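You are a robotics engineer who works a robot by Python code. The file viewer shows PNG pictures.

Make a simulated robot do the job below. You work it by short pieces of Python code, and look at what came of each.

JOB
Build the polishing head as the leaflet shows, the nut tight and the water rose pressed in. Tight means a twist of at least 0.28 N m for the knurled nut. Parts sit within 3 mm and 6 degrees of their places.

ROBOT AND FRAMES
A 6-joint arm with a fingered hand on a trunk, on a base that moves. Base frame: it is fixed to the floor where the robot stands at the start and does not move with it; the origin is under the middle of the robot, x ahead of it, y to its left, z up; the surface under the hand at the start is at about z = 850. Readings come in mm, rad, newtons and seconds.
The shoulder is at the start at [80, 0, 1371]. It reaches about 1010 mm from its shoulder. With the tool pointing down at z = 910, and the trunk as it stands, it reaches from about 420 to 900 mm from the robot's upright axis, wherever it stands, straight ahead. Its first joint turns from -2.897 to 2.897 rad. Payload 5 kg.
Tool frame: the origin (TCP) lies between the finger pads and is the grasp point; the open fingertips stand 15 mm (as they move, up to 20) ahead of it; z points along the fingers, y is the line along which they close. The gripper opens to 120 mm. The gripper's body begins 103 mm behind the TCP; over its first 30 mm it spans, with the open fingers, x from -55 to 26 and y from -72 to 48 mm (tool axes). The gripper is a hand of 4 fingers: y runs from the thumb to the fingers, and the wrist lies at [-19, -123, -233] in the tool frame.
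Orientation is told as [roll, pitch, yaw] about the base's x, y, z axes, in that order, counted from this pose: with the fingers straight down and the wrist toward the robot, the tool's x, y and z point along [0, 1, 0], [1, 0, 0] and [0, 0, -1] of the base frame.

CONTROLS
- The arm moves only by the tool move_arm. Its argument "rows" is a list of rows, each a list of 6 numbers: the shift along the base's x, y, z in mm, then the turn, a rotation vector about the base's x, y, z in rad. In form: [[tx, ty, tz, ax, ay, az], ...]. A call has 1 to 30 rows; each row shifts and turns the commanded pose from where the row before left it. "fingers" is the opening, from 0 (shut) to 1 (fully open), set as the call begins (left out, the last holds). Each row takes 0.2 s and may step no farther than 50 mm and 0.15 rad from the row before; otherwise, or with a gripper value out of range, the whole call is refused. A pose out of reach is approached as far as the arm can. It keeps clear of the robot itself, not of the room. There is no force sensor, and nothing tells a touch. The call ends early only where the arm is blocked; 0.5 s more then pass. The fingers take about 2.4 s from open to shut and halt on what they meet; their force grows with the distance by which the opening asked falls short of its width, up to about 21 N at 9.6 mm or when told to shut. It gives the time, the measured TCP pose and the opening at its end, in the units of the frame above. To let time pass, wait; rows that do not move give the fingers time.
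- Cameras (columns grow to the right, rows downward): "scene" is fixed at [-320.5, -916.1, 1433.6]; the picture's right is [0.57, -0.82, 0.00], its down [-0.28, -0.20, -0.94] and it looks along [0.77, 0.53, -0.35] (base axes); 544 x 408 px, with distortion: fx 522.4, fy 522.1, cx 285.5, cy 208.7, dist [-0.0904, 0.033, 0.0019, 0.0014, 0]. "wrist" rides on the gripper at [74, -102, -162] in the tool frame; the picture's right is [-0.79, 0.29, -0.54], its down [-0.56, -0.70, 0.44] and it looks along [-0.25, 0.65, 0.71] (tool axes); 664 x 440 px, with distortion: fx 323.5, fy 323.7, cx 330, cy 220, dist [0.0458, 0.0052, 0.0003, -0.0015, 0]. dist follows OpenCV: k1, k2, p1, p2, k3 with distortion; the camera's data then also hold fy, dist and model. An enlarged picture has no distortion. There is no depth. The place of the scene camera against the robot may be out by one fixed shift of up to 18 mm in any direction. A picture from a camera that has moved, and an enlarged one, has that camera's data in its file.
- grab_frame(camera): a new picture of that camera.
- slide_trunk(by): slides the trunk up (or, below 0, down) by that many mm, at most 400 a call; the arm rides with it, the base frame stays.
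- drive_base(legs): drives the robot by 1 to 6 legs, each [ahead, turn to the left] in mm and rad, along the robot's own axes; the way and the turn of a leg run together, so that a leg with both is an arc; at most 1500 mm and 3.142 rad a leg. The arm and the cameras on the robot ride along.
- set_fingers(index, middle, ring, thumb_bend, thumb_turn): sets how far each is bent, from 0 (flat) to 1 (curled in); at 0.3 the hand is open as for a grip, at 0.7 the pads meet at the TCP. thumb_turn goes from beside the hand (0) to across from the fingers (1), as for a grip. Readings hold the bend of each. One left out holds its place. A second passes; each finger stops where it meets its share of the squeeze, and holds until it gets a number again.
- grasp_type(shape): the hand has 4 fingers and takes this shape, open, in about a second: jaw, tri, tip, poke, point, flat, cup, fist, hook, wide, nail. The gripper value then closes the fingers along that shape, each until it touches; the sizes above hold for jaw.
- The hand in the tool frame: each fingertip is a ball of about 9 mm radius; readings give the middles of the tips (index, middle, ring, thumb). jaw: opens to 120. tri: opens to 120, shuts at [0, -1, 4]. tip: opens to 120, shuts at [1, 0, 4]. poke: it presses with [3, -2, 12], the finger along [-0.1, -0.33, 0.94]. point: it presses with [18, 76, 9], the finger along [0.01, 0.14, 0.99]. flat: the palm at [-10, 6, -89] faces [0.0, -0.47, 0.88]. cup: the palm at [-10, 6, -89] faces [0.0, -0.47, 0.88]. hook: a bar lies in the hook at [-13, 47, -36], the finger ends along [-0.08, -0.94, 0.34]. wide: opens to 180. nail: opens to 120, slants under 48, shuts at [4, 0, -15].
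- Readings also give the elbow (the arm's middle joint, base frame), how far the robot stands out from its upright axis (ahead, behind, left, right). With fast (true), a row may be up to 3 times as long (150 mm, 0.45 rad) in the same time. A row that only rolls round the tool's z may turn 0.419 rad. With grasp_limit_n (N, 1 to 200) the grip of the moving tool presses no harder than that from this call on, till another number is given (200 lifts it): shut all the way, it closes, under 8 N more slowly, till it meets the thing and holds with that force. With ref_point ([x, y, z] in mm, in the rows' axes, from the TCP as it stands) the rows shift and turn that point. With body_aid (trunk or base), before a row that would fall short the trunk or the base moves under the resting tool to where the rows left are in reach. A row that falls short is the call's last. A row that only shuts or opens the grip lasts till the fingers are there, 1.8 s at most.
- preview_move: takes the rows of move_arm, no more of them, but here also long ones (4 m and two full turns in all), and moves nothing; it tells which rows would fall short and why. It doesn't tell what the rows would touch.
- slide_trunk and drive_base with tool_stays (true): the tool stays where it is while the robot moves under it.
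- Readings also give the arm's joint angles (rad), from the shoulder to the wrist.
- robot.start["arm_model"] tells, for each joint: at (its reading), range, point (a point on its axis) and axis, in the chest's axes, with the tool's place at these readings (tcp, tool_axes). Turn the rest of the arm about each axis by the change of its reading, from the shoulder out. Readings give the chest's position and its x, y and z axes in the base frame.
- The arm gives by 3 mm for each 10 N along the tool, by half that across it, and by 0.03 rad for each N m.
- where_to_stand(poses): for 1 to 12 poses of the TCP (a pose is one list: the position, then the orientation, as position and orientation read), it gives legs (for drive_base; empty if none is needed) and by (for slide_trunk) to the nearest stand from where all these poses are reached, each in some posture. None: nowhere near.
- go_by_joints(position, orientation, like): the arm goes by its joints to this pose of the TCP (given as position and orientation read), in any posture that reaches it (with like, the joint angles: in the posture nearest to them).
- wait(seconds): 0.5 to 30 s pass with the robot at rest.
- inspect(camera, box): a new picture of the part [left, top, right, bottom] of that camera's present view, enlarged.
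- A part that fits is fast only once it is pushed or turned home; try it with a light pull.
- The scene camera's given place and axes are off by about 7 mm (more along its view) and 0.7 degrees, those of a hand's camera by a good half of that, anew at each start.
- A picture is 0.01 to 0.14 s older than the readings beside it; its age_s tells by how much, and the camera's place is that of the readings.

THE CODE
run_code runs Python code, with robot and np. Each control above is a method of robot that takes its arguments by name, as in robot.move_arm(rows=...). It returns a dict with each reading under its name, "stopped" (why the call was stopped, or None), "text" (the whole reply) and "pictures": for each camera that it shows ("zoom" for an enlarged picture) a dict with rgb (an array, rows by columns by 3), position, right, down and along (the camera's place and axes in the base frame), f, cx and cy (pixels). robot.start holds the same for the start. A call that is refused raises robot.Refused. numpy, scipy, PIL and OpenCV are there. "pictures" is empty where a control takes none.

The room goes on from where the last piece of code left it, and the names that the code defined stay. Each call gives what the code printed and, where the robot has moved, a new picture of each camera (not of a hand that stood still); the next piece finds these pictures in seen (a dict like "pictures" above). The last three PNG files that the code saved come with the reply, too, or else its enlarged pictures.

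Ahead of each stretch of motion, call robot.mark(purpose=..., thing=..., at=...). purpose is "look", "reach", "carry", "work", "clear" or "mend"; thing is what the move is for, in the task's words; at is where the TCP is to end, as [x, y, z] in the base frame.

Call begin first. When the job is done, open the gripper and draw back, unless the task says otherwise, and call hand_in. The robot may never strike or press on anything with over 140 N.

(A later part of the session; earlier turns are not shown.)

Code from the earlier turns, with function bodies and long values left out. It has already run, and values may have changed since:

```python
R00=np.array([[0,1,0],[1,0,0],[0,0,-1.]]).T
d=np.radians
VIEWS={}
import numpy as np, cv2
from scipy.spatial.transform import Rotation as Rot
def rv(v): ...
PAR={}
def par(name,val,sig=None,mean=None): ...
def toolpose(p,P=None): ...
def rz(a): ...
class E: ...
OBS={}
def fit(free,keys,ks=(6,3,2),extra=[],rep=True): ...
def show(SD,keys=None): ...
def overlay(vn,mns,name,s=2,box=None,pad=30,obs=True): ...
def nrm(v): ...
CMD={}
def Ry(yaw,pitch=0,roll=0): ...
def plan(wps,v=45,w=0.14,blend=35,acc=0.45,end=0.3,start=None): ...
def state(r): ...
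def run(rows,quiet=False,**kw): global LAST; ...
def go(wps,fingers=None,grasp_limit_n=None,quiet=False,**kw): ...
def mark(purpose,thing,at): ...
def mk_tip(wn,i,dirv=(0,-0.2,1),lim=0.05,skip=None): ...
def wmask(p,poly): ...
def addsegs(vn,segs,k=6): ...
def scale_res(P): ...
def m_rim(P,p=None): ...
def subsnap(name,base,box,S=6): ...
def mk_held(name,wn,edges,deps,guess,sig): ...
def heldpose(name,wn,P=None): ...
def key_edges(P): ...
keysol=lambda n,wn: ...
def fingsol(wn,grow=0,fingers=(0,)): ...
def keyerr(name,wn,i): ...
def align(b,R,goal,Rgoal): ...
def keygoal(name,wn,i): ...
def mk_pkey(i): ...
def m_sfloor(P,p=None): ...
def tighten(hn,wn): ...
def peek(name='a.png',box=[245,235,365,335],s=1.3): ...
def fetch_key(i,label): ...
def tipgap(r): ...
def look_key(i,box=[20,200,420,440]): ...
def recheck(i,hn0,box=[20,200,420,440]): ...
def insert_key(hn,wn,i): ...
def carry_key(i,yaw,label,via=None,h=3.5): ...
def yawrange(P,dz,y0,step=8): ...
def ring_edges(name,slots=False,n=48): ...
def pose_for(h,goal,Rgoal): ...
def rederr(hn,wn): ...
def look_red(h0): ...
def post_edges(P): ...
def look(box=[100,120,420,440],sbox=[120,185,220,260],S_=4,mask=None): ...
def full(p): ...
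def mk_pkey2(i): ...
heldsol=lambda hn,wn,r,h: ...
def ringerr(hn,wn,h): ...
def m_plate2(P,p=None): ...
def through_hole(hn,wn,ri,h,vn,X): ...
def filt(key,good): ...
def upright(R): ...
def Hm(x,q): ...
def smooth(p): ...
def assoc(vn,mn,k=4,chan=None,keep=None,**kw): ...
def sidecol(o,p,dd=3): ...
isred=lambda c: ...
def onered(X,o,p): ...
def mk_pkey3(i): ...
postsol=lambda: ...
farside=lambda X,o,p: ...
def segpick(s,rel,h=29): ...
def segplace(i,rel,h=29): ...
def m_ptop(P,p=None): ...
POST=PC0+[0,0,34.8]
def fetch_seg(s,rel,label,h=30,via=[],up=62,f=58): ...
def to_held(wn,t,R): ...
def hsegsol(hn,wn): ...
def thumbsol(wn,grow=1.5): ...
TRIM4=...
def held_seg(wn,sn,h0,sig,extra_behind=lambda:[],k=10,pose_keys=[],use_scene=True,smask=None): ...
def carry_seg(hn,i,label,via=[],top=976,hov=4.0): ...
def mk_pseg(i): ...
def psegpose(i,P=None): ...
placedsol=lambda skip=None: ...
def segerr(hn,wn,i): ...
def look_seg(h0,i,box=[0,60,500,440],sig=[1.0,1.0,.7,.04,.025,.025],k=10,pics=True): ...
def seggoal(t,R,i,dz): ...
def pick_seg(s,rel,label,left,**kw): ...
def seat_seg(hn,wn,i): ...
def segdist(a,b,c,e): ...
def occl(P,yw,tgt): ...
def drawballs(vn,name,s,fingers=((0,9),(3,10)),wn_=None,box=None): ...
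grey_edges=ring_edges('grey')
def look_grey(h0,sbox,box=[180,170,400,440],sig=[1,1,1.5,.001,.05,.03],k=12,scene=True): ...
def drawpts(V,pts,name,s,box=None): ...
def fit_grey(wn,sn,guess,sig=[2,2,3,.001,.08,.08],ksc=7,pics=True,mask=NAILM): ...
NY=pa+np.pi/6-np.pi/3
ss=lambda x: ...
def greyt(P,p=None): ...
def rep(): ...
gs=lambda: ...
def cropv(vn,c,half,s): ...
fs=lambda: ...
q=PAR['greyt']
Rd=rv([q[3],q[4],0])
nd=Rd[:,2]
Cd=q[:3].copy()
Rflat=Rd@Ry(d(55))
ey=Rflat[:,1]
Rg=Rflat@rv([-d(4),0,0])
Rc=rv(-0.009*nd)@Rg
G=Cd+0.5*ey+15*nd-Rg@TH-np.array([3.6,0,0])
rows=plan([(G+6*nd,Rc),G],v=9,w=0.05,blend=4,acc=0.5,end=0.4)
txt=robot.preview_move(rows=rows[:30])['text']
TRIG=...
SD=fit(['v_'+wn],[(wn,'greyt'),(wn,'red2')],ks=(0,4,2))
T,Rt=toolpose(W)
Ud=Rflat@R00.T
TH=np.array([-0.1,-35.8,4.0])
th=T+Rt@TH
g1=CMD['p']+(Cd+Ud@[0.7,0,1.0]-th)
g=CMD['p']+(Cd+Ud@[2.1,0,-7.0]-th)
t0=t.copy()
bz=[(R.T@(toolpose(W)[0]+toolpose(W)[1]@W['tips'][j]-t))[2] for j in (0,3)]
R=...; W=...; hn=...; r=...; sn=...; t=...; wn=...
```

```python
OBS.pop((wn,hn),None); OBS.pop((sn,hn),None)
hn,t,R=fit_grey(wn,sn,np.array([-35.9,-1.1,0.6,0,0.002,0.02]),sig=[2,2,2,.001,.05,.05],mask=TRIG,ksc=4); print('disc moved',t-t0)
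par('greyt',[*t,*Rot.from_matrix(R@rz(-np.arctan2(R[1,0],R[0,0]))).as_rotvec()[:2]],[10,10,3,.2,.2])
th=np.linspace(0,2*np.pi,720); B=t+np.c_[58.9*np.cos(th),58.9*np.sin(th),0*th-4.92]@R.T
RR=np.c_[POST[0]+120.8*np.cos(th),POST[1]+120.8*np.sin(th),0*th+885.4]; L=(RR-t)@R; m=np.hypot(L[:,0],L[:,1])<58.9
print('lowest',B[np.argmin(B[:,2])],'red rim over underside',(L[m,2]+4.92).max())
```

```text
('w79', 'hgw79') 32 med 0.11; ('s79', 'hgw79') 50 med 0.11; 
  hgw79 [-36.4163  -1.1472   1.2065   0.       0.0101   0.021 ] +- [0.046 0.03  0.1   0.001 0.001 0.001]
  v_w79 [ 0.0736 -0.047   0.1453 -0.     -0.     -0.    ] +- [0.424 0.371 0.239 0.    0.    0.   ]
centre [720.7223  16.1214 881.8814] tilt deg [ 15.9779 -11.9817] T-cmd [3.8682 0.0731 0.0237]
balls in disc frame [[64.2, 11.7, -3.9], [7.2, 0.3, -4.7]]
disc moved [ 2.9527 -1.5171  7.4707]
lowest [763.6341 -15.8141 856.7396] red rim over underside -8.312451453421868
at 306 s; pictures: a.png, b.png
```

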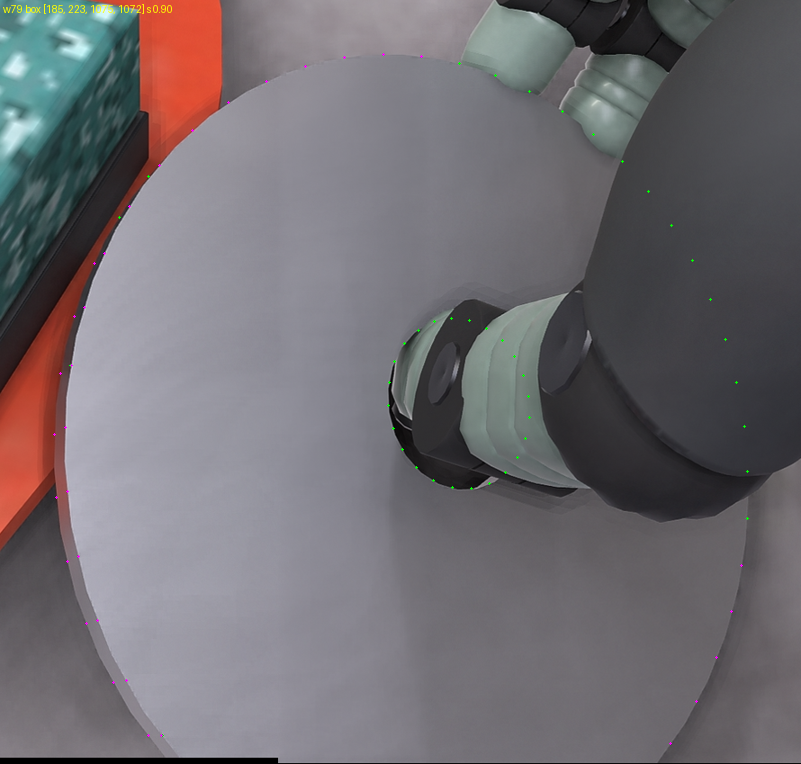

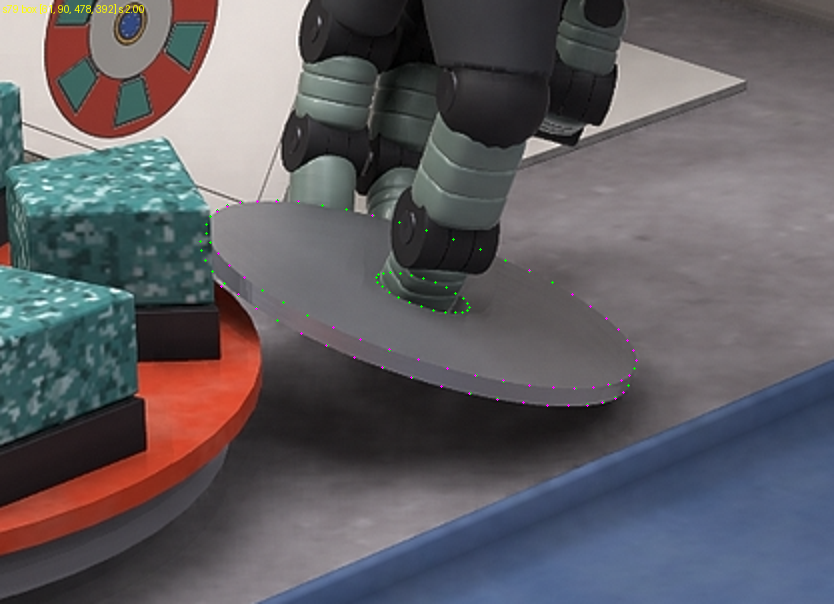

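```python
hA=PAR[hn].copy(); tA=t.copy(); r=robot.wait(seconds=1.5); LAST=r; state(r)
wn,sn,W,S=look([130,170,420,440],[190,185,270,245])
hn,t,R=fit_grey(wn,sn,hA.copy(),sig=[2,2,2,.001,.05,.05],mask=TRIG,ksc=4,pics=False); print('in-hand change',PAR[hn]-hA,'moved',t-tA)
```

```text
t 308.0 tcp [740.7  45.6 881.8] cmd [737.1  46.4 882.1] ori [ 0.344 -0.025  0.944] cmd [ 0.346 -0.02   0.935] gap 38.8 chest z 1455.3 stopped None
   tips [[10.6, 27.7, 3.9], [-10.7, 27.8, 4.5], [-33.2, -4.7, -78.3], [-0.3, -30.4, 2.3]] q [-0.311, 0.616, 0.0, 0.911, 0.714, -1.276, -0.784]
w80 (1072, 1156, 3) cam in tool [  74.6359 -100.7094 -161.6735] [-0.7901  0.2867 -0.5418 -0.559  -0.6996  0.4451 -0.2514  0.6546  0.713 ]
('w80', 'hgw80') 34 med 0.09; ('s80', 'hgw80') 49 med 0.10; 
  hgw80 [-36.275   -1.1317   1.2345   0.       0.0234   0.0251] +- [0.047 0.029 0.098 0.001 0.001 0.001]
  v_w80 [ 0.0319 -0.0186  0.0611 -0.     -0.     -0.    ] +- [0.422 0.374 0.239 0.    0.    0.   ]
centre [720.7443  16.3302 881.731 ] tilt deg [ 16.7079 -12.1972] T-cmd [ 3.7907  0.1795 -0.1634]
balls in disc frame [[64.1, 11.6, -3.8], [6.0, 0.8, -3.4]]
in-hand change [0.1413 0.0154 0.028  0.     0.0133 0.004 ] moved [ 0.022   0.2088 -0.1504]
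at 308 s; pictures: scene, wrist, 1173_zoom.png, 1174_zoom.png, 1175_zoom.png
```

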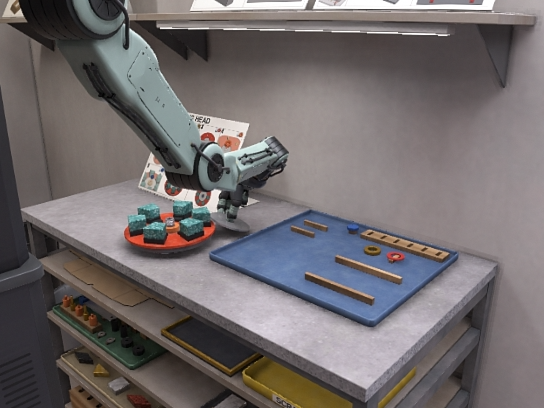

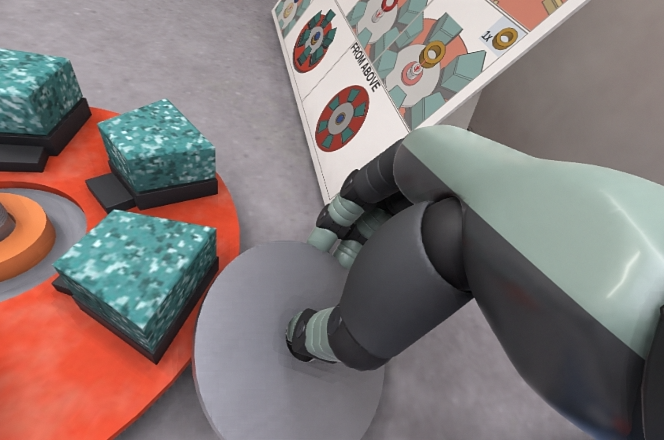

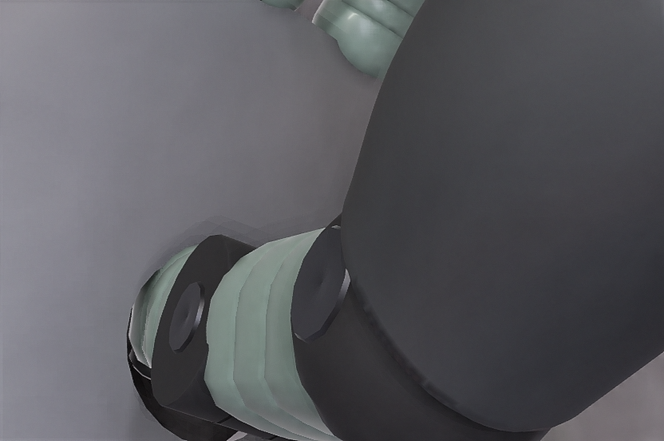

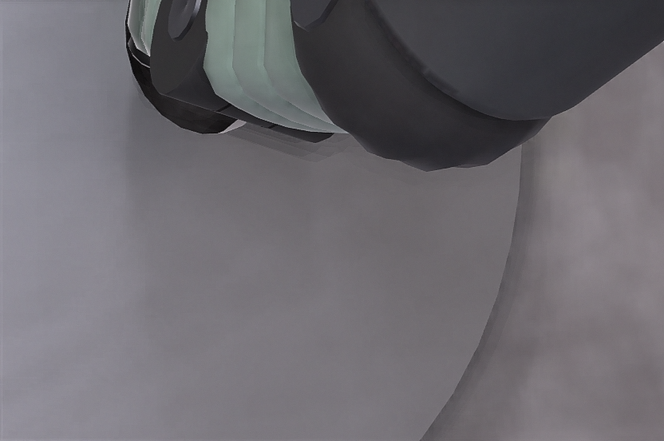

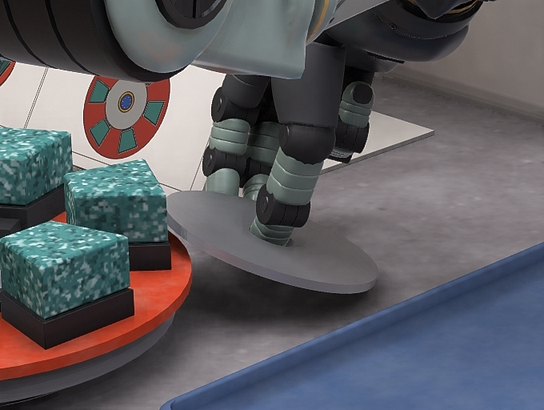

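```python
from scipy.spatial.transform import Slerp
def held_path(t,R,cs,Rs):
    """rows that take the held thing (now at t,R) through centres cs with axes Rs"""
    ps=[CMD['p'].copy()]; Rc=[CMD['R'].copy()]
    for c,Rk in zip(cs,Rs):
        g,Rg=align(t,R,c,Rk); ps.append(g); Rc.append(Rg)
    return [[*(ps[i+1]-ps[i]),*Rot.from_matrix(Rc[i+1]@Rc[i].T).as_rotvec()] for i in range(len(cs))]
N=25; k=np.arange(1,N+1.); Rl=upright(R); ya=np.arctan2(Rl[1,0],Rl[0,0]); wl=Rot.from_matrix(Rl@R.T).as_rotvec(); print(np.degrees(ya))
goal=np.r_[POST[:2],935.4]; out=nrm(np.r_[(t-POST)[:2],0])
cs=[t+out*11*(ss(kk/5)-ss((kk-8)/13))+np.r_[(goal-t)[:2]*ss((kk-8)/13),(950-t[2])*ss(kk/11)-(950-goal[2])*ss((kk-19)/6)] for kk in k]
Rs=[rz((NY-ya)*ss((kk-3)/17))@rv(wl*ss((kk-1)/9))@R for kk in k]
rows=held_path(t,R,cs,Rs); print(np.abs(np.array(rows)).max(0))
ring=np.c_[58.9*np.cos(th),58.9*np.sin(th),0*th-4.92]
for c,Rk in zip(cs,Rs):
    B=c+ring@Rk.T; rr=np.hypot(*(B-POST)[:,:2].T); m=(rr<113)&(rr>61)
    print(np.round(c,0),'min z over segments',B[m,2].min().round(1) if m.any() else None,'min r',rr.min().round(1))
txt=robot.preview_move(rows=rows)['text']; print(txt)
```

```text
54.54153550654165
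[16.9828  8.0645  9.0133  0.0387  0.0461  0.0916]
[722.  16. 883.] min z over segments None min r 113.4
[724.  14. 888.] min z over segments None min r 115.9
[727.  13. 894.] min z over segments None min r 118.7
[729.  11. 902.] min z over segments None min r 120.8
[730.  11. 911.] min z over segments None min r 121.4
[730.  11. 921.] min z over segments None min r 121.0
[730.  11. 929.] min z over segments None min r 120.9
[730.  11. 938.] min z over segments None min r 120.9
[728.  12. 944.] min z over segments None min r 118.0
[720.  17. 948.] min z over segments 943.9 min r 109.6
[709.  23. 950.] min z over segments 945.3 min r 96.7
[695.  32. 950.] min z over segments 945.1 min r 80.4
[679.  41. 950.] min z over segments 944.9 min r 61.7
[662.  52. 950.] min z over segments 944.7 min r 41.4
[644.  62. 950.] min z over segments 944.6 min r 20.7
[627.  73. 950.] min z over segments 944.6 min r 0.5
[611.  83. 950.] min z over segments 944.6 min r 18.3
[597.  91. 950.] min z over segments 944.6 min r 34.6
[586.  98. 950.] min z over segments 944.6 min r 47.4
[579. 102. 949.] min z over segments 943.5 min r 55.9
[576. 104. 946.] min z over segments None min r 58.9
[576. 104. 943.] min z over segments None min r 58.9
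[576. 104. 939.] min z over segments None min r 58.9
[576. 104. 936.] min z over segments None min r 58.9
[576. 104. 935.] min z over segments None min r 58.9
every row is in reach
fingertips at the last pose, as now bent (base frame): [[642.0, 112.0, 930.0], [640.0, 90.0, 931.0], [603.0, 73.0, 1013.0], [583.0, 106.0, 931.0]]
at 308 s; pictures: scene, wrist
```

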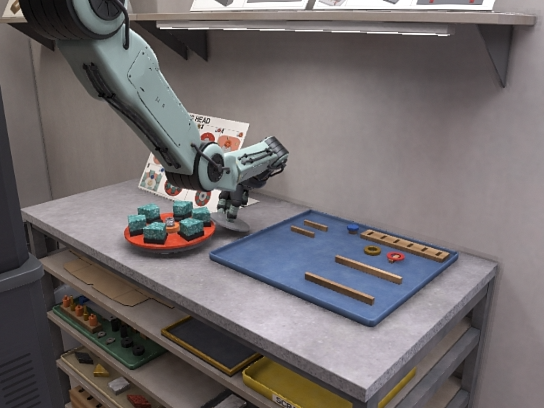

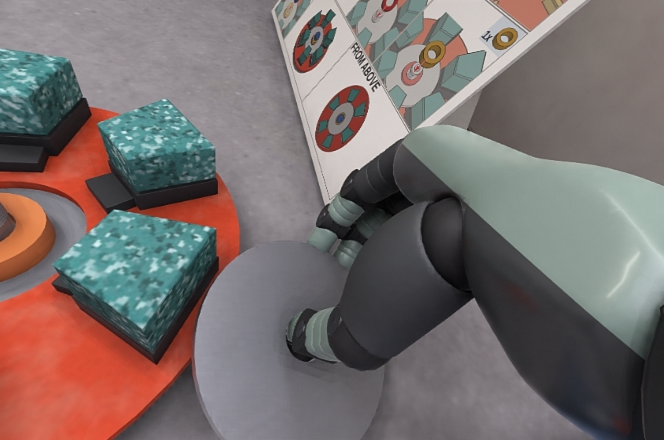

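```python
goal=np.r_[POST[:2],939.0]
cs=[t+out*9*(ss(kk/5)-ss((kk-8)/13))+np.r_[(goal-t)[:2]*ss((kk-8)/13),(950-t[2])*ss(kk/11)-(950-goal[2])*ss((kk-19)/6)] for kk in k]
rows=held_path(t,R,cs,Rs); mark('carry','grey clamp disc',CMD['p']+np.array(rows)[:,:3].sum(0)); r=run(rows)
def look_disc(h0,sig=[1,1,1,.001,.04,.03],pics=True):
    wn,sn,W,S=look([0,120,440,440]); W['masks']=[wmask(W,TRIG)]
    hn='hg'+wn; mk_held(hn,wn,grey_edges,['grey_d'],h0,sig); ks=[(wn,hn)]
    hs=lambda:heldsol(hn,wn,60,5.3); big=lambda:[(V-V.mean(0))*1.08+V.mean(0) for V in placedsol()]+hs()
    assoc(wn,hn,k=10,sil=True,sig=0.8,solids=lambda:fingsol(wn,2,(0,1))); fit([hn],ks,ks=(0,6,3),rep=False)
    if assoc(wn,'red2',k=10,tags=['otop'],chan='rg',solids=big,sig=0.8,keep=onered,thr=5): ks.append((wn,'red2'))
    fit(['v_'+wn,hn],ks,ks=(0,5,3),rep=False)
    if assoc(wn,'red2',k=2.5,tags=['otop'],solids=big,sig=0.9): pass
    if assoc(sn,hn,k=3,sig=0.6,solids=lambda:fingsol(wn,3,(0,1,3))+placedsol()): ks.append((sn,hn))
    SD=fit([hn,'v_'+wn],ks,ks=(0,2.5,2)); show(SD)
    t,R=heldpose(hn,wn); T,Rt=toolpose(W); Ug=rz(NY)
    print('hole - post (gap axes)',Ug.T@(t-POST),'tilt deg',np.degrees(Ug.T@R[:,2])[:2],'T-cmd',T-CMD['p'])
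    print('balls - post',[np.round(Ug.T@(T+Rt@W['tips'][j]-POST),1).tolist() for j in (0,1,3)])
    if pics: overlay(wn,[hn,'red2'],'a.png',0.7); overlay(sn,[hn,'ptop'],'b.png',2.2,pad=100)
    return hn,wn,sn,t,R
hn,wn,sn,t,R=look_disc(PAR[hn].copy())
```

```text
t 313.3 tcp [610.9 104.3 940.6] cmd [610.1 104.5 937.8] ori [-0.022 -0.022 -0.088] cmd [-0.015 -0.02  -0.096] gap 38.1 chest z 1455.1 stopped None
   tips [[11.7, 27.1, 4.0], [-10.7, 27.8, 4.5], [-33.2, -4.7, -78.3], [-1.1, -30.2, 3.0]] q [-0.897, 0.244, 0.0, 1.738, -0.496, -1.52, 0.749]
w81 (1276, 1730, 3) cam in tool [  70.8918 -100.7523 -161.4536] [-0.791   0.2886 -0.5395 -0.5591 -0.6991  0.4457 -0.2486  0.6542  0.7143]
('w81', 'hgw81') 20 med 1.21; ('w81', 'red2') 16 med 0.60; ('s81', 'hgw81') 61 med 0.29; 
  hgw81 [-36.0535  -1.7314  -0.7637   0.       0.0246  -0.0179] +- [0.061 0.049 0.132 0.001 0.002 0.002]
  v_w81 [-0.5235 -0.5797  0.2431 -0.0003 -0.0001  0.    ] +- [0.104 0.067 0.169 0.    0.    0.   ]
hole - post (gap axes) [-0.9507  0.3141 24.6395] tilt deg [-2.4057 -0.3946] T-cmd [ 0.9564 -1.9893  2.7775]
balls - post [[62.3, 13.7, 22.7], [63.0, -8.7, 22.6], [5.0, 0.9, 22.5]]
at 313 s; pictures: scene, wrist, a.png, b.png
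```

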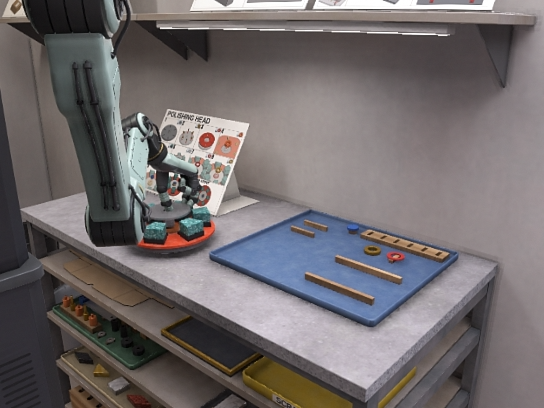

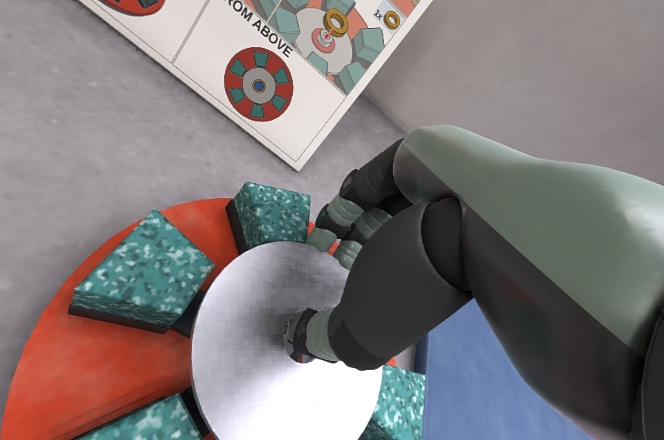

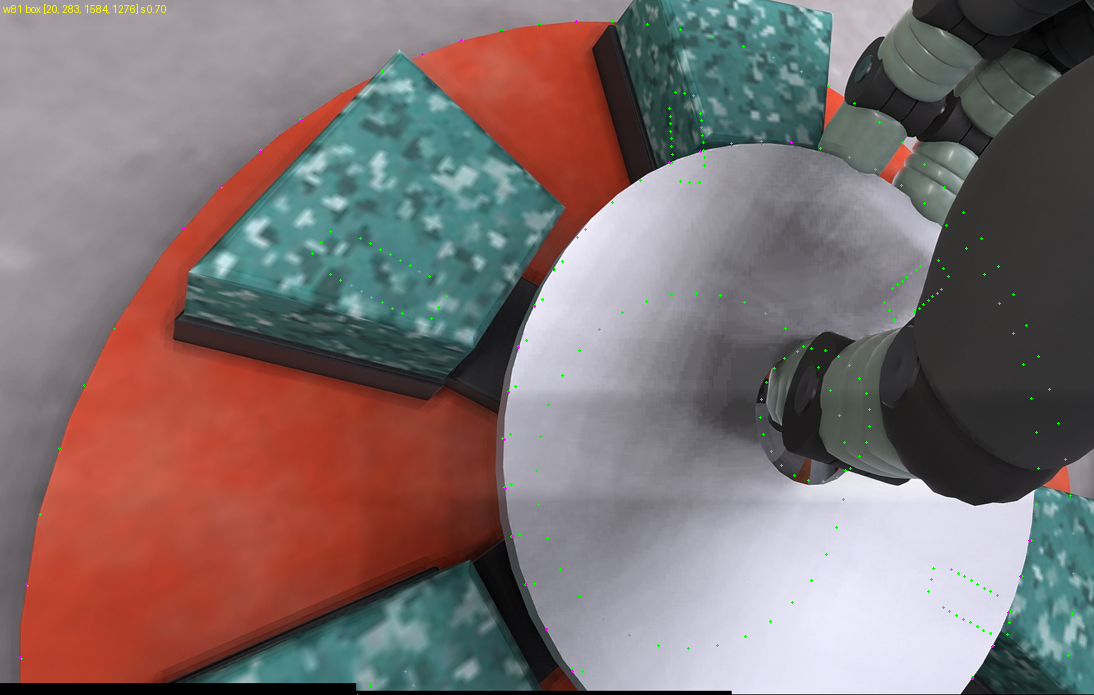

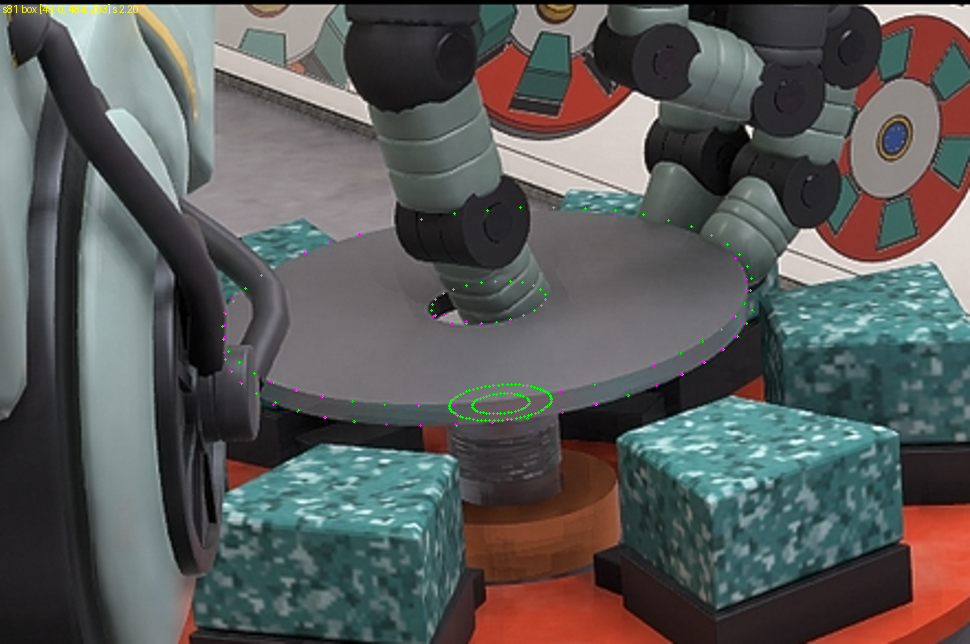

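```python
def refit_disc(hn,wn,sn,pics=True,xm=182):
    S=VIEWS[sn]; W=VIEWS[wn]; S['masks']=[np.array([(0,0),(xm-20,0),(xm-20,95),(xm,125),(xm,410),(0,410)],float)]
    hs=lambda:heldsol(hn,wn,60,5.3); big=lambda:[(V-V.mean(0))*1.08+V.mean(0) for V in placedsol()]+hs()
    for it,kk in enumerate((6,4,3)):
        assoc(wn,hn,k=kk,sil=True,sig=0.6,solids=lambda:fingsol(wn,2,(0,1))); assoc(sn,hn,k=2.5,sig=0.6,sil=True,solids=lambda:fingsol(wn,3,(0,1,3))+placedsol())
        assoc(wn,'red2',k=3,tags=['otop'],solids=big,sig=0.8,keep=onered)
        ks=[(wn,hn),(sn,hn),(wn,'red2')]; SD=fit([hn,'v_'+wn],ks,ks=(0,),rep=it==2)
    show(SD); t,R=heldpose(hn,wn); T,Rt=toolpose(W); Ug=rz(NY)
    print('hole - post (gap axes)',Ug.T@(t-POST),'tilt deg',np.degrees(Ug.T@R[:,2])[:2],'T-cmd',T-CMD['p'])
    print('balls - post',[np.round(Ug.T@(T+Rt@W['tips'][j]-POST),1).tolist() for j in (0,1,3)])
    if pics: overlay(wn,[hn],'a.png',1.0); overlay(sn,[hn],'b.png',2.6,pad=30)
    return t,R
t,R=refit_disc(hn,wn,sn)
```

```text
('w81', 'hgw81') 22 med 1.32; ('s81', 'hgw81') 46 med 0.19; ('w81', 'red2') 17 med 0.60; 
  hgw81 [-36.0202  -1.6947  -0.687    0.       0.025   -0.0186] +- [0.058 0.039 0.116 0.001 0.002 0.002]
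  v_w81 [-0.432  -0.5775  0.1826 -0.0003 -0.0001  0.    ] +- [0.094 0.063 0.148 0.    0.    0.   ]
hole - post (gap axes) [-0.8283  0.3623 24.6562] tilt deg [-2.4467 -0.419 ] T-cmd [ 1.048  -1.9871  2.717 ]
balls - post [[62.4, 13.7, 22.6], [63.1, -8.7, 22.5], [5.0, 0.9, 22.5]]
at 313 s; pictures: a.png, b.png
```

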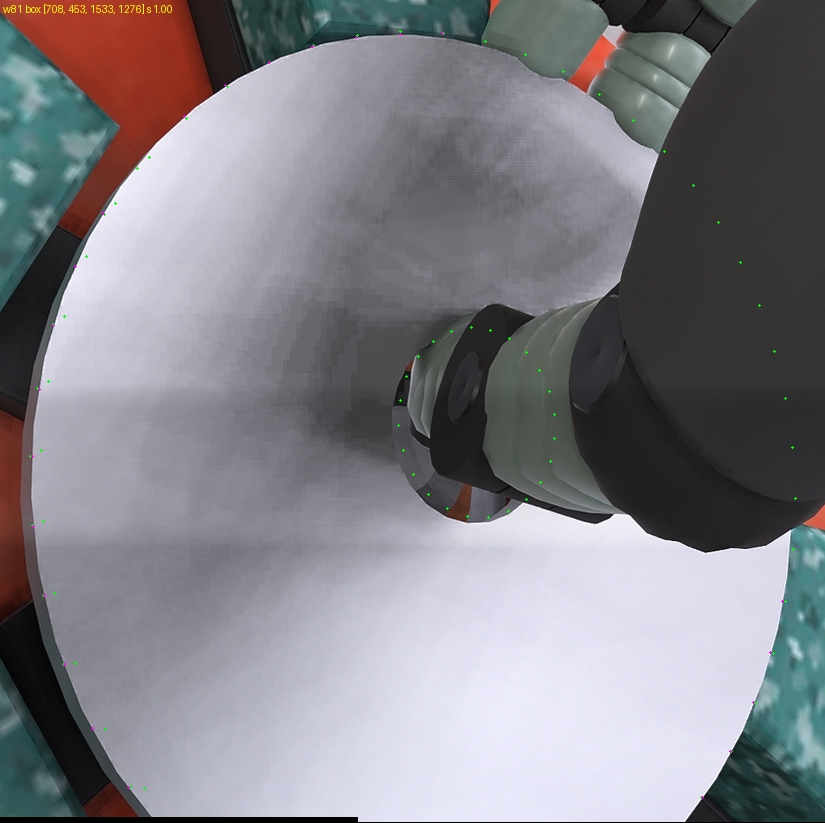

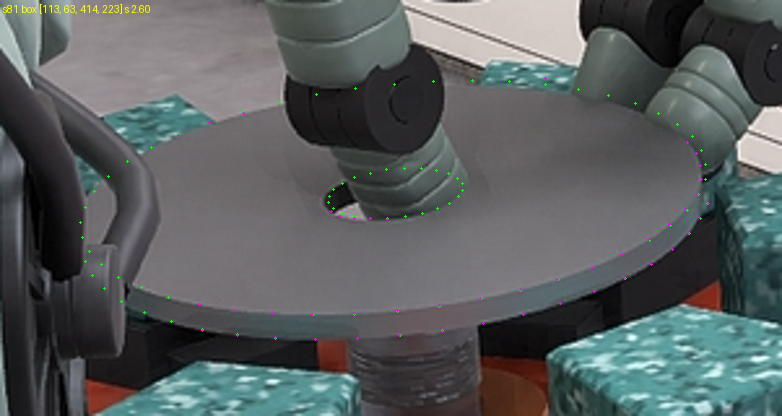

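```python
def bright(X,o,p):
    a,b=sidecol(o,p); return np.maximum(a.min(1),b.min(1))>95
def refit_disc(hn,wn,sn,pics=True,xm=182,kks=(14,8,4,3)):
    S=VIEWS[sn]; W=VIEWS[wn]; S['masks']=[np.array([(0,0),(xm-20,0),(xm-20,95),(xm,125),(xm,410),(0,410)],float)]
    hs=lambda:heldsol(hn,wn,60,5.3); big=lambda:[(V-V.mean(0))*1.08+V.mean(0) for V in placedsol()]+hs()
    for it,kk in enumerate(kks):
        assoc(wn,hn,k=kk,tags=['otop','itop'],sig=0.6,solids=lambda:fingsol(wn,2,(0,1)),keep=bright); ks=[(wn,hn),(wn,'red2')]
        assoc(wn,'red2',k=3,tags=['otop'],solids=big,sig=0.8,keep=onered)
        if it>0 and assoc(sn,hn,k=3.5 if it==1 else 2.5,sig=0.6,solids=lambda:fingsol(wn,3,(0,1,3))+placedsol()): ks.append((sn,hn))
        SD=fit([hn,'v_'+wn],ks,ks=(0,),rep=True)
    show(SD); t,R=heldpose(hn,wn); T,Rt=toolpose(W); Ug=rz(NY)
    print('hole - post (gap axes)',Ug.T@(t-POST),'tilt deg',np.degrees(Ug.T@R[:,2])[:2],'T-cmd',T-CMD['p'])
    print('balls - post',[np.round(Ug.T@(T+Rt@W['tips'][j]-POST),1).tolist() for j in (0,1,3)])
    if pics: overlay(wn,[hn],'a.png',1.0); overlay(sn,[hn],'b.png',2.6,pad=30)
    return t,R
t,R=refit_disc(hn,wn,sn)
```

```text
('w81', 'hgw81') 23 med 0.05; ('w81', 'red2') 17 med 0.39; 
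('w81', 'hgw81') 24 med 0.05; ('w81', 'red2') 17 med 0.49; ('s81', 'hgw81') 48 med 0.10; 
('w81', 'hgw81') 24 med 0.06; ('w81', 'red2') 17 med 0.46; ('s81', 'hgw81') 48 med 0.11; 
('w81', 'hgw81') 24 med 0.05; ('w81', 'red2') 17 med 0.47; ('s81', 'hgw81') 48 med 0.12; 
  hgw81 [-36.9729  -1.0519  -0.7461   0.       0.0233  -0.0086] +- [0.048 0.027 0.086 0.001 0.001 0.002]
  v_w81 [-0.1853 -0.5106 -0.2121 -0.      0.0001  0.    ] +- [0.084 0.059 0.112 0.    0.    0.   ]
hole - post (gap axes) [-1.5397  1.092  24.1788] tilt deg [-1.8602 -0.3323] T-cmd [ 1.2947 -1.9203  2.3224]
balls - post [[62.6, 13.8, 22.2], [63.3, -8.6, 22.1], [5.3, 1.0, 22.1]]
at 313 s; pictures: a.png, b.png
```

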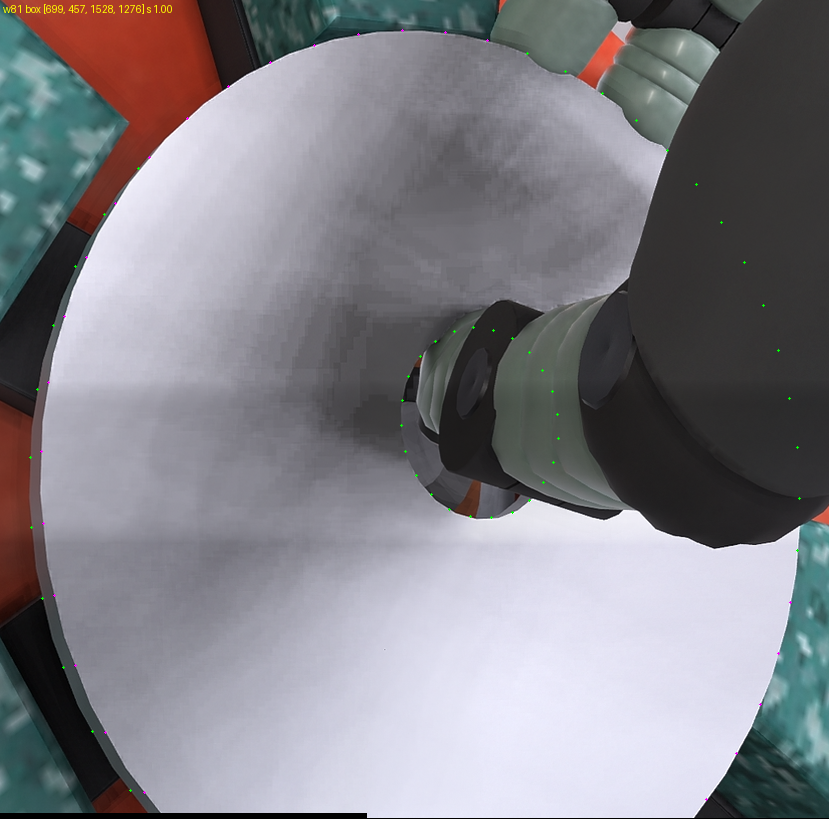

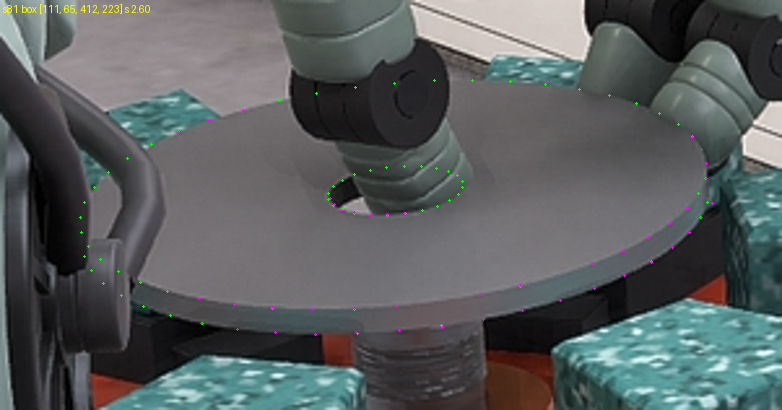

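```python
import math
def sim2d(tilt,xc,nail_gap,m=0.4,mu=0.35,vopen=25.,depth=2.1,rp=11.5,trace=False):
    # mm, N, s; x toward rim fingers; z=0 post top; body origin at mid-thickness; ang>0 lifts +x side
    h=2.46; I=m*(58.9**2+12.65**2)/4/1000; M=m/1000; ang=-math.radians(tilt); c,s=math.cos(ang),math.sin(ang)
    sl=math.radians(26)+ang; low=max(10,9*math.cos(sl)+10.5*math.sin(sl))
    tb=(12.65-10+3.3,h-depth); fb=(58.9+8.7-1.75,h-4.0)
    z=nail_gap+low-(s*tb[0]+c*tb[1]); x=xc
    W_=lambda p:(x+c*p[0]-s*p[1],z+s*p[0]+c*p[1])
    balls=[dict(p=list(W_(tb)),v=[0,0],r=10,k=6.3,sg=1),dict(p=list(W_(fb)),v=[0,0],r=8.7,k=12,sg=-1)]; ex=(c,s); kf=9.
    for b,fz in zip(balls,(1.27*m*9.81,-0.27*m*9.81)): b['a']=[b['p'][0]+b['sg']*21/kf*ex[0]-fz/kf*s,b['p'][1]+b['sg']*21/kf*ex[1]+fz/kf*c]; b['ft']=fz*1.0
    vx=vz=w=0; dt=4e-5; z0=z; fz0=balls[1]['p'][1]; tmax=0
    for it in range(int(0.55/dt)):
        t_=it*dt; c,s=math.cos(ang),math.sin(ang); Fx=0;Fz=-m*9.81;Tq=0
        def app(px,pz,fx,fz):
            nonlocal Fx,Fz,Tq; Fx+=fx;Fz+=fz;Tq+=(px-x)*fz-(pz-z)*fx
        for b in balls:
            dx,dz=b['p'][0]-x,b['p'][1]-z; u,v=c*dx+s*dz,-s*dx+c*dz; qu,qv=min(max(u,12.65),58.9),min(max(v,-h),h); du,dv=qu-u,qv-v; dd=math.hypot(du,dv); fx=fz=0
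            if 1e-6<dd<b['r']:
                nx,nz=(c*du-s*dv)/dd,(s*du+c*dv)/dd; px,pz=x+c*qu-s*qv,z+s*qu+c*qv; rx,rz_=vx-w*(pz-z)-b['v'][0],vz+w*(px-x)-b['v'][1]
                N_=max(0,b['k']*(b['r']-dd)-0.02*(rx*nx+rz_*nz)); tx,tz=-nz*b['sg'],nx*b['sg']; b['ft']-=30*(rx*tx+rz_*tz)*dt; b['ft']=min(max(b['ft'],-mu*N_),mu*N_)
                fx,fz=N_*nx+b['ft']*tx,N_*nz+b['ft']*tz; app(px,pz,fx,fz)
            else: b['ft']=0
            o=min(max(t_-0.02,0)*vopen,7.5)*b['sg']
            for j,f in enumerate((fx,fz)):
                b['v'][j]+=(kf*(b['a'][j]-o*ex[j]-b['p'][j])-f-0.08*b['v'][j])/6e-5*dt; b['p'][j]+=b['v'][j]*dt
        def con(px,pz,nx,nz,pen):
            rx,rz_=vx-w*(pz-z),vz+w*(px-x); N_=max(0,60*pen-0.15*(rx*nx+rz_*nz)); vt=-rx*nz+rz_*nx; f=-0.35*N_*math.tanh(vt/8); app(px,pz,N_*nx-f*nz,N_*nz+f*nx)
        for sg in (-1,1):
            for v in (-h,h):
                px,pz=x+c*sg*12.65-s*v,z+s*sg*12.65+c*v
                if pz<0 and abs(px)<rp:
                    if -pz<rp-abs(px): con(px,pz,0,1,-pz)
                    else: con(px,pz,math.copysign(1,px),0,rp-abs(px))
            dx,dz=sg*rp-x,-z; u,v=c*dx+s*dz,-s*dx+c*dz
            if abs(v)<h and 12.65<abs(u)<58.9:
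                if abs(u)-12.65<v+h: q=math.copysign(1,u); con(sg*rp,0,c*q,s*q,abs(u)-12.65)
                else: con(sg*rp,0,-s,c,v+h)
            px,pz=x+c*sg*56.6+s*h,z+s*sg*56.6-c*h
            if pz<-21.3: con(px,pz,0,1,-21.3-pz)
        vx+=Fx/M*dt; vz+=Fz/M*dt; w+=Tq/I*dt; x+=vx*dt; z+=vz*dt; ang+=w*dt; tmax=max(tmax,ang)
        if z<-14: return 1,z0-h,fz0,math.degrees(tmax)
    return 0,z0-h,fz0,math.degrees(tmax)
import time as _t; t00=_t.time(); xs=np.arange(-2.5,4.6,0.5); print('x      ',' '.join('%4.1f'%v for v in xs))
for tilt,gapn in [(-2,4),(0,6),(0,0.3),(8,0.3),(13,0.3),(18,0.3)]:
    for m_,mu_ in [(0.4,0.33),(0.14,0.25)]:
        res=[sim2d(tilt,v,gapn,m=m_,mu=mu_) for v in xs]
        print('%3d %3.1f'%(tilt,gapn),' '.join('   #' if a[0] else '   .' for a in res),m_,'bottom %.1f fingers %.1f maxtilt %.0f'%res[6][1:],round(_t.time()-t00))
```

```text
x       -2.5 -2.0 -1.5 -1.0 -0.5  0.0  0.5  1.0  1.5  2.0  2.5  3.0  3.5  4.0  4.5
 -2 4.0    .    #    #    #    #    #    .    .    .    .    .    .    .    .    . 0.4 bottom 13.8 fingers 17.1 maxtilt 12 2
 -2 4.0    #    #    #    #    .    .    .    .    .    .    .    .    .    .    . 0.14 bottom 13.8 fingers 17.1 maxtilt 10 5
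  0 6.0    .    .    #    #    #    #    #    .    .    .    .    .    .    .    . 0.4 bottom 15.9 fingers 16.8 maxtilt 13 8
  0 6.0    #    #    #    #    #    .    .    .    .    .    .    .    .    .    . 0.14 bottom 15.9 fingers 16.8 maxtilt 9 11
  0 0.3    .    .    #    #    #    #    #    .    .    .    .    .    .    .    . 0.4 bottom 10.2 fingers 11.1 maxtilt 10 13
  0 0.3    .    #    #    #    #    #    .    .    .    .    .    .    .    .    . 0.14 bottom 10.2 fingers 11.1 maxtilt 7 16
  8 0.3    .    .    .    .    .    #    #    #    #    #    .    .    .    .    . 0.4 bottom 10.1 fingers 1.9 maxtilt 10 19
  8 0.3    .    .    .    #    #    #    #    #    #    .    .    .    .    .    . 0.14 bottom 10.1 fingers 1.9 maxtilt 5 22
 13 0.3    .    .    .    .    .    .    #    #    #    #    #    #    #    .    . 0.4 bottom 10.0 fingers -3.9 maxtilt 9 24
 13 0.3    .    .    .    .    .    #    #    #    #    #    .    .    .    .    . 0.14 bottom 10.0 fingers -3.9 maxtilt 0 26
 18 0.3    .    .    .    .    .    .    .    #    #    #    #    #    #    #    # 0.4 bottom 9.7 fingers -9.6 maxtilt 18 28
 18 0.3    .    .    .    .    .    .    .    #    #    #    #    #    .    .    . 0.14 bottom 9.7 fingers -9.6 maxtilt 18 31
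at 313 s; pictures: none, as the robot has not moved
```

```python
t00=_t.time()
sets=[(0.4,0.27,25,2.1),(0.4,0.45,25,2.1),(0.4,0.33,60,2.1),(0.4,0.33,25,0.8),(0.4,0.33,12,2.1),(0.25,0.3,25,2.1),(0.14,0.2,25,2.1),(0.14,0.3,60,1.0)]
for tilt,gapn,xs in [(0,5.5,np.arange(-3,1.6,.5)),(0,0.3,np.arange(-3,1.6,.5)),(8,0.3,np.arange(-1.5,3.1,.5))]:
    print('tilt',tilt,'gap',gapn,' x:',' '.join('%4.1f'%v for v in xs))
    for m_,mu_,vo,dp in sets:
        print('%-22s'%str((m_,mu_,vo,dp)),' '.join('   #' if sim2d(tilt,v,gapn,m=m_,mu=mu_,vopen=vo,depth=dp)[0] else '   .' for v in xs))
print(_t.time()-t00)
```

```text
tilt 0 gap 5.5  x: -3.0 -2.5 -2.0 -1.5 -1.0 -0.5  0.0  0.5  1.0  1.5
(0.4, 0.27, 25, 2.1)      .    .    .    .    #    #    #    #    .    .
(0.4, 0.45, 25, 2.1)      .    .    #    #    #    #    #    .    .    .
(0.4, 0.33, 60, 2.1)      .    #    #    #    #    #    #    .    .    .
(0.4, 0.33, 25, 0.8)      .    .    .    .    #    #    #    #    #    .
(0.4, 0.33, 12, 2.1)      .    .    .    .    .    #    #    #    #    .
(0.25, 0.3, 25, 2.1)      .    .    #    #    #    #    #    .    .    .
(0.14, 0.2, 25, 2.1)      .    .    #    #    #    #    .    .    .    .
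(0.14, 0.3, 60, 1.0)      .    #    #    #    #    #    .    .    .    .
tilt 0 gap 0.3  x: -3.0 -2.5 -2.0 -1.5 -1.0 -0.5  0.0  0.5  1.0  1.5
(0.4, 0.27, 25, 2.1)      .    .    .    #    #    #    #    #    .    .
(0.4, 0.45, 25, 2.1)      .    .    #    #    #    #    #    .    .    .
(0.4, 0.33, 60, 2.1)      .    #    #    #    #    #    #    .    .    .
(0.4, 0.33, 25, 0.8)      .    .    .    #    #    #    #    #    .    .
(0.4, 0.33, 12, 2.1)      .    .    .    .    #    #    #    #    .    .
(0.25, 0.3, 25, 2.1)      .    .    #    #    #    #    #    .    .    .
(0.14, 0.2, 25, 2.1)      .    .    #    #    #    #    #    .    .    .
(0.14, 0.3, 60, 1.0)      .    .    #    #    #    #    #    .    .    .
tilt 8 gap 0.3  x: -1.5 -1.0 -0.5  0.0  0.5  1.0  1.5  2.0  2.5  3.0
(0.4, 0.27, 25, 2.1)      .    .    .    #    #    #    #    #    #    .
(0.4, 0.45, 25, 2.1)      .    .    #    #    #    #    #    #    .    .
(0.4, 0.33, 60, 2.1)      .    #    #    #    #    #    #    .    .    .
(0.4, 0.33, 25, 0.8)      .    .    .    #    #    #    #    #    .    .
(0.4, 0.33, 12, 2.1)      .    .    .    #    #    #    #    #    #    .
(0.25, 0.3, 25, 2.1)      .    .    #    #    #    #    #    .    .    .
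(0.14, 0.2, 25, 2.1)      .    .    #    #    #    #    #    .    .    .
(0.14, 0.3, 60, 1.0)      #    #    #    #    #    .    .    .    .    .
33.98372793197632
at 313 s; pictures: none, as the robot has not moved
```

```python
Ug=rz(NY); GOAL=POST+Ug@[-0.5,0,0]; GOAL[2]=934.3
Rl=rz(-0.024)@upright(R); g,Rg=align(t,R,GOAL,Rl); print(g-CMD['p'])
mark('carry','grey clamp disc',g); r=go([(g,Rg)],v=2.2,w=0.018,acc=0.6,end=0.6)
wn,sn,W,S=look([0,120,440,440]); W['masks']=[wmask(W,TRIG)]
h0=PAR[hn].copy(); hn='hg'+wn; mk_held(hn,wn,grey_edges,['grey_d'],h0,[1,1,1,.001,.04,.03]); t,R=refit_disc(hn,wn,sn)
```

```text
[ 0.8823 -2.0355 -5.3523]
t 314.4 tcp [612.6 101.  937.8] cmd [611.  102.5 932.4] ori [-0.02   0.004 -0.11 ] cmd [-0.022  0.012 -0.12 ] gap 37.9 chest z 1455.0 stopped None
   tips [[10.5, 25.8, 4.4], [-10.6, 26.7, 4.3], [-33.2, -4.7, -78.3], [-1.9, -31.5, 3.7]] q [-0.887, 0.26, 0.0, 1.717, -0.483, -1.539, 0.761]
w82 (1276, 1730, 3) cam in tool [  74.208  -102.4456 -159.9075] [-0.7905  0.2875 -0.5407 -0.5586 -0.7005  0.4441 -0.2511  0.6531  0.7144]
('w82', 'hgw82') 22 med 0.07; ('w82', 'red2') 11 med 0.44; 
('w82', 'hgw82') 22 med 0.05; ('w82', 'red2') 18 med 0.49; ('s82', 'hgw82') 49 med 0.13; 
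('w82', 'hgw82') 22 med 0.11; ('w82', 'red2') 18 med 0.49; ('s82', 'hgw82') 49 med 0.09; 
('w82', 'hgw82') 23 med 0.11; ('w82', 'red2') 18 med 0.49; ('s82', 'hgw82') 49 med 0.09; 
  hgw82 [-38.1798  -2.4319  -1.2914   0.       0.0305  -0.0242] +- [0.05  0.027 0.091 0.001 0.001 0.002]
  v_w82 [ 0.455  -0.2748 -0.2739 -0.0001 -0.0001  0.    ] +- [0.079 0.056 0.108 0.    0.    0.   ]
hole - post (gap axes) [-1.2113 -0.8302 20.9859] tilt deg [-1.2493 -0.7247] T-cmd [ 1.8944 -1.4661  4.0188]
balls - post [[63.0, 10.5, 17.5], [63.4, -10.6, 17.9], [5.5, -0.5, 18.6]]
at 314 s; pictures: scene, wrist, a.png, b.png
```

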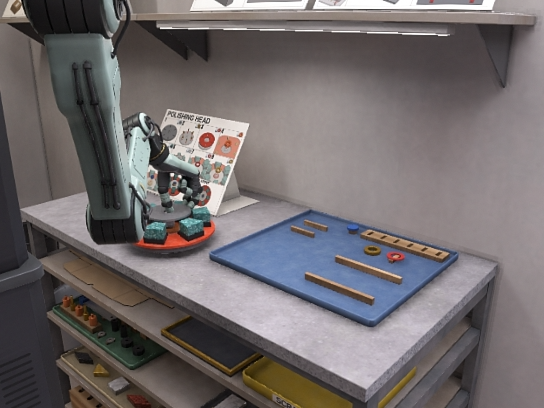

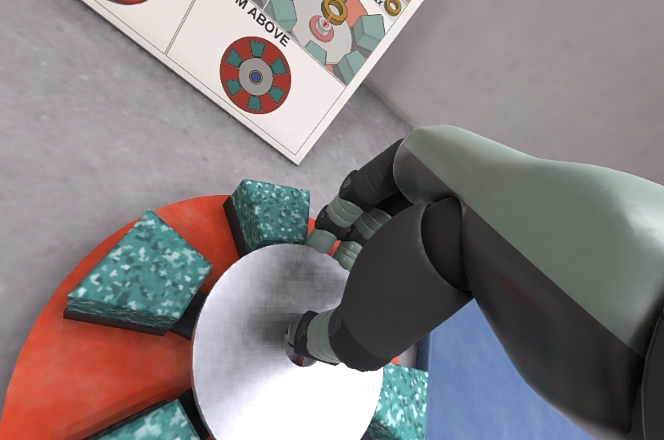

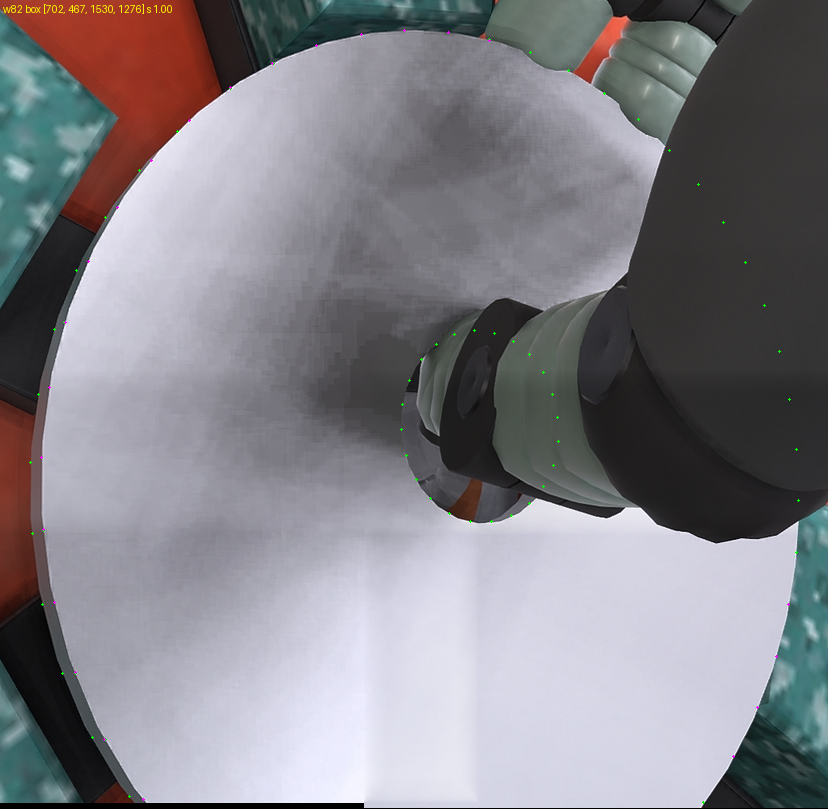

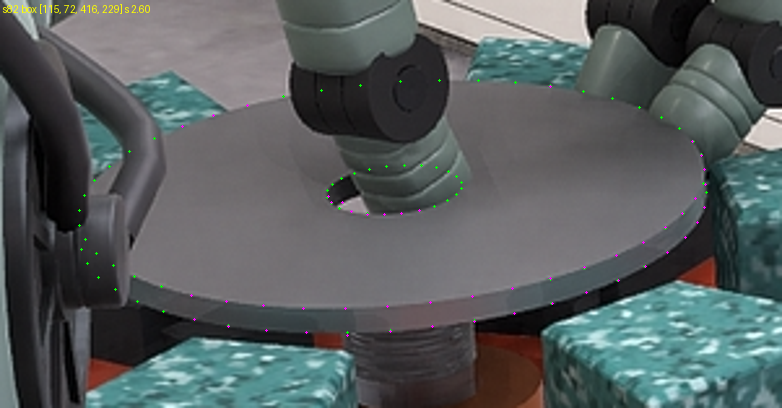

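```python
e=GOAL-(t-2.46*R[:,2]); e[2]=0; g=CMD['p']+0.6*e+[0,0,2.6]; Rg=rv(0.6*Rot.from_matrix(upright(R)@R.T).as_rotvec()*[1,0,0])@CMD['R']
mark('carry','grey clamp disc',g); r=go([(g,Rg)])
wn,sn,W,S=look([0,120,440,440]); W['masks']=[wmask(W,TRIG)]
h0=PAR[hn].copy(); hn='hg'+wn; mk_held(hn,wn,grey_edges,['grey_d'],h0,[1,1,1,.001,.04,.03]); t,R=refit_disc(hn,wn,sn,pics=False)
overlay(sn,[hn,'ps5','ps0','ps4'],'b.png',2.4,box=[0,0,544,410])
```

```text
t 314.8 tcp [612.7 100.8 938. ] cmd [611.5 102.9 935. ] ori [-0.025  0.008 -0.11 ] cmd [-0.028  0.011 -0.121] gap 37.2 chest z 1455.0 stopped None
   tips [[10.5, 25.8, 4.4], [-10.6, 26.7, 4.3], [-33.2, -4.7, -78.3], [-1.1, -30.9, 4.9]] q [-0.888, 0.265, 0.0, 1.712, -0.485, -1.548, 0.757]
w83 (1276, 1730, 3) cam in tool [  74.1946 -101.2645 -161.    ] [-0.7893  0.2869 -0.5429 -0.5592 -0.7012  0.4424 -0.2537  0.6527  0.7139]
('w83', 'hgw83') 22 med 0.05; ('w83', 'red2') 16 med 0.64; 
('w83', 'hgw83') 23 med 0.08; ('w83', 'red2') 18 med 0.45; ('s83', 'hgw83') 48 med 0.12; 
('w83', 'hgw83') 23 med 0.06; ('w83', 'red2') 18 med 0.46; ('s83', 'hgw83') 48 med 0.13; 
('w83', 'hgw83') 24 med 0.07; ('w83', 'red2') 18 med 0.47; ('s83', 'hgw83') 48 med 0.12; 
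  hgw83 [-38.0379  -1.6785  -1.2331  -0.       0.0126  -0.0194] +- [0.046 0.026 0.082 0.001 0.001 0.002]
  v_w83 [-0.0301  0.3829 -1.1357  0.0002  0.     -0.    ] +- [0.079 0.054 0.1   0.    0.    0.   ]
hole - post (gap axes) [-0.953   0.0877 21.1852] tilt deg [-0.6854  0.7207] T-cmd [ 1.5753 -1.7781  1.3936]
balls - post [[63.1, 10.6, 17.3], [63.5, -10.5, 17.9], [6.2, 0.4, 17.5]]
at 315 s; pictures: scene, wrist, b.png
```

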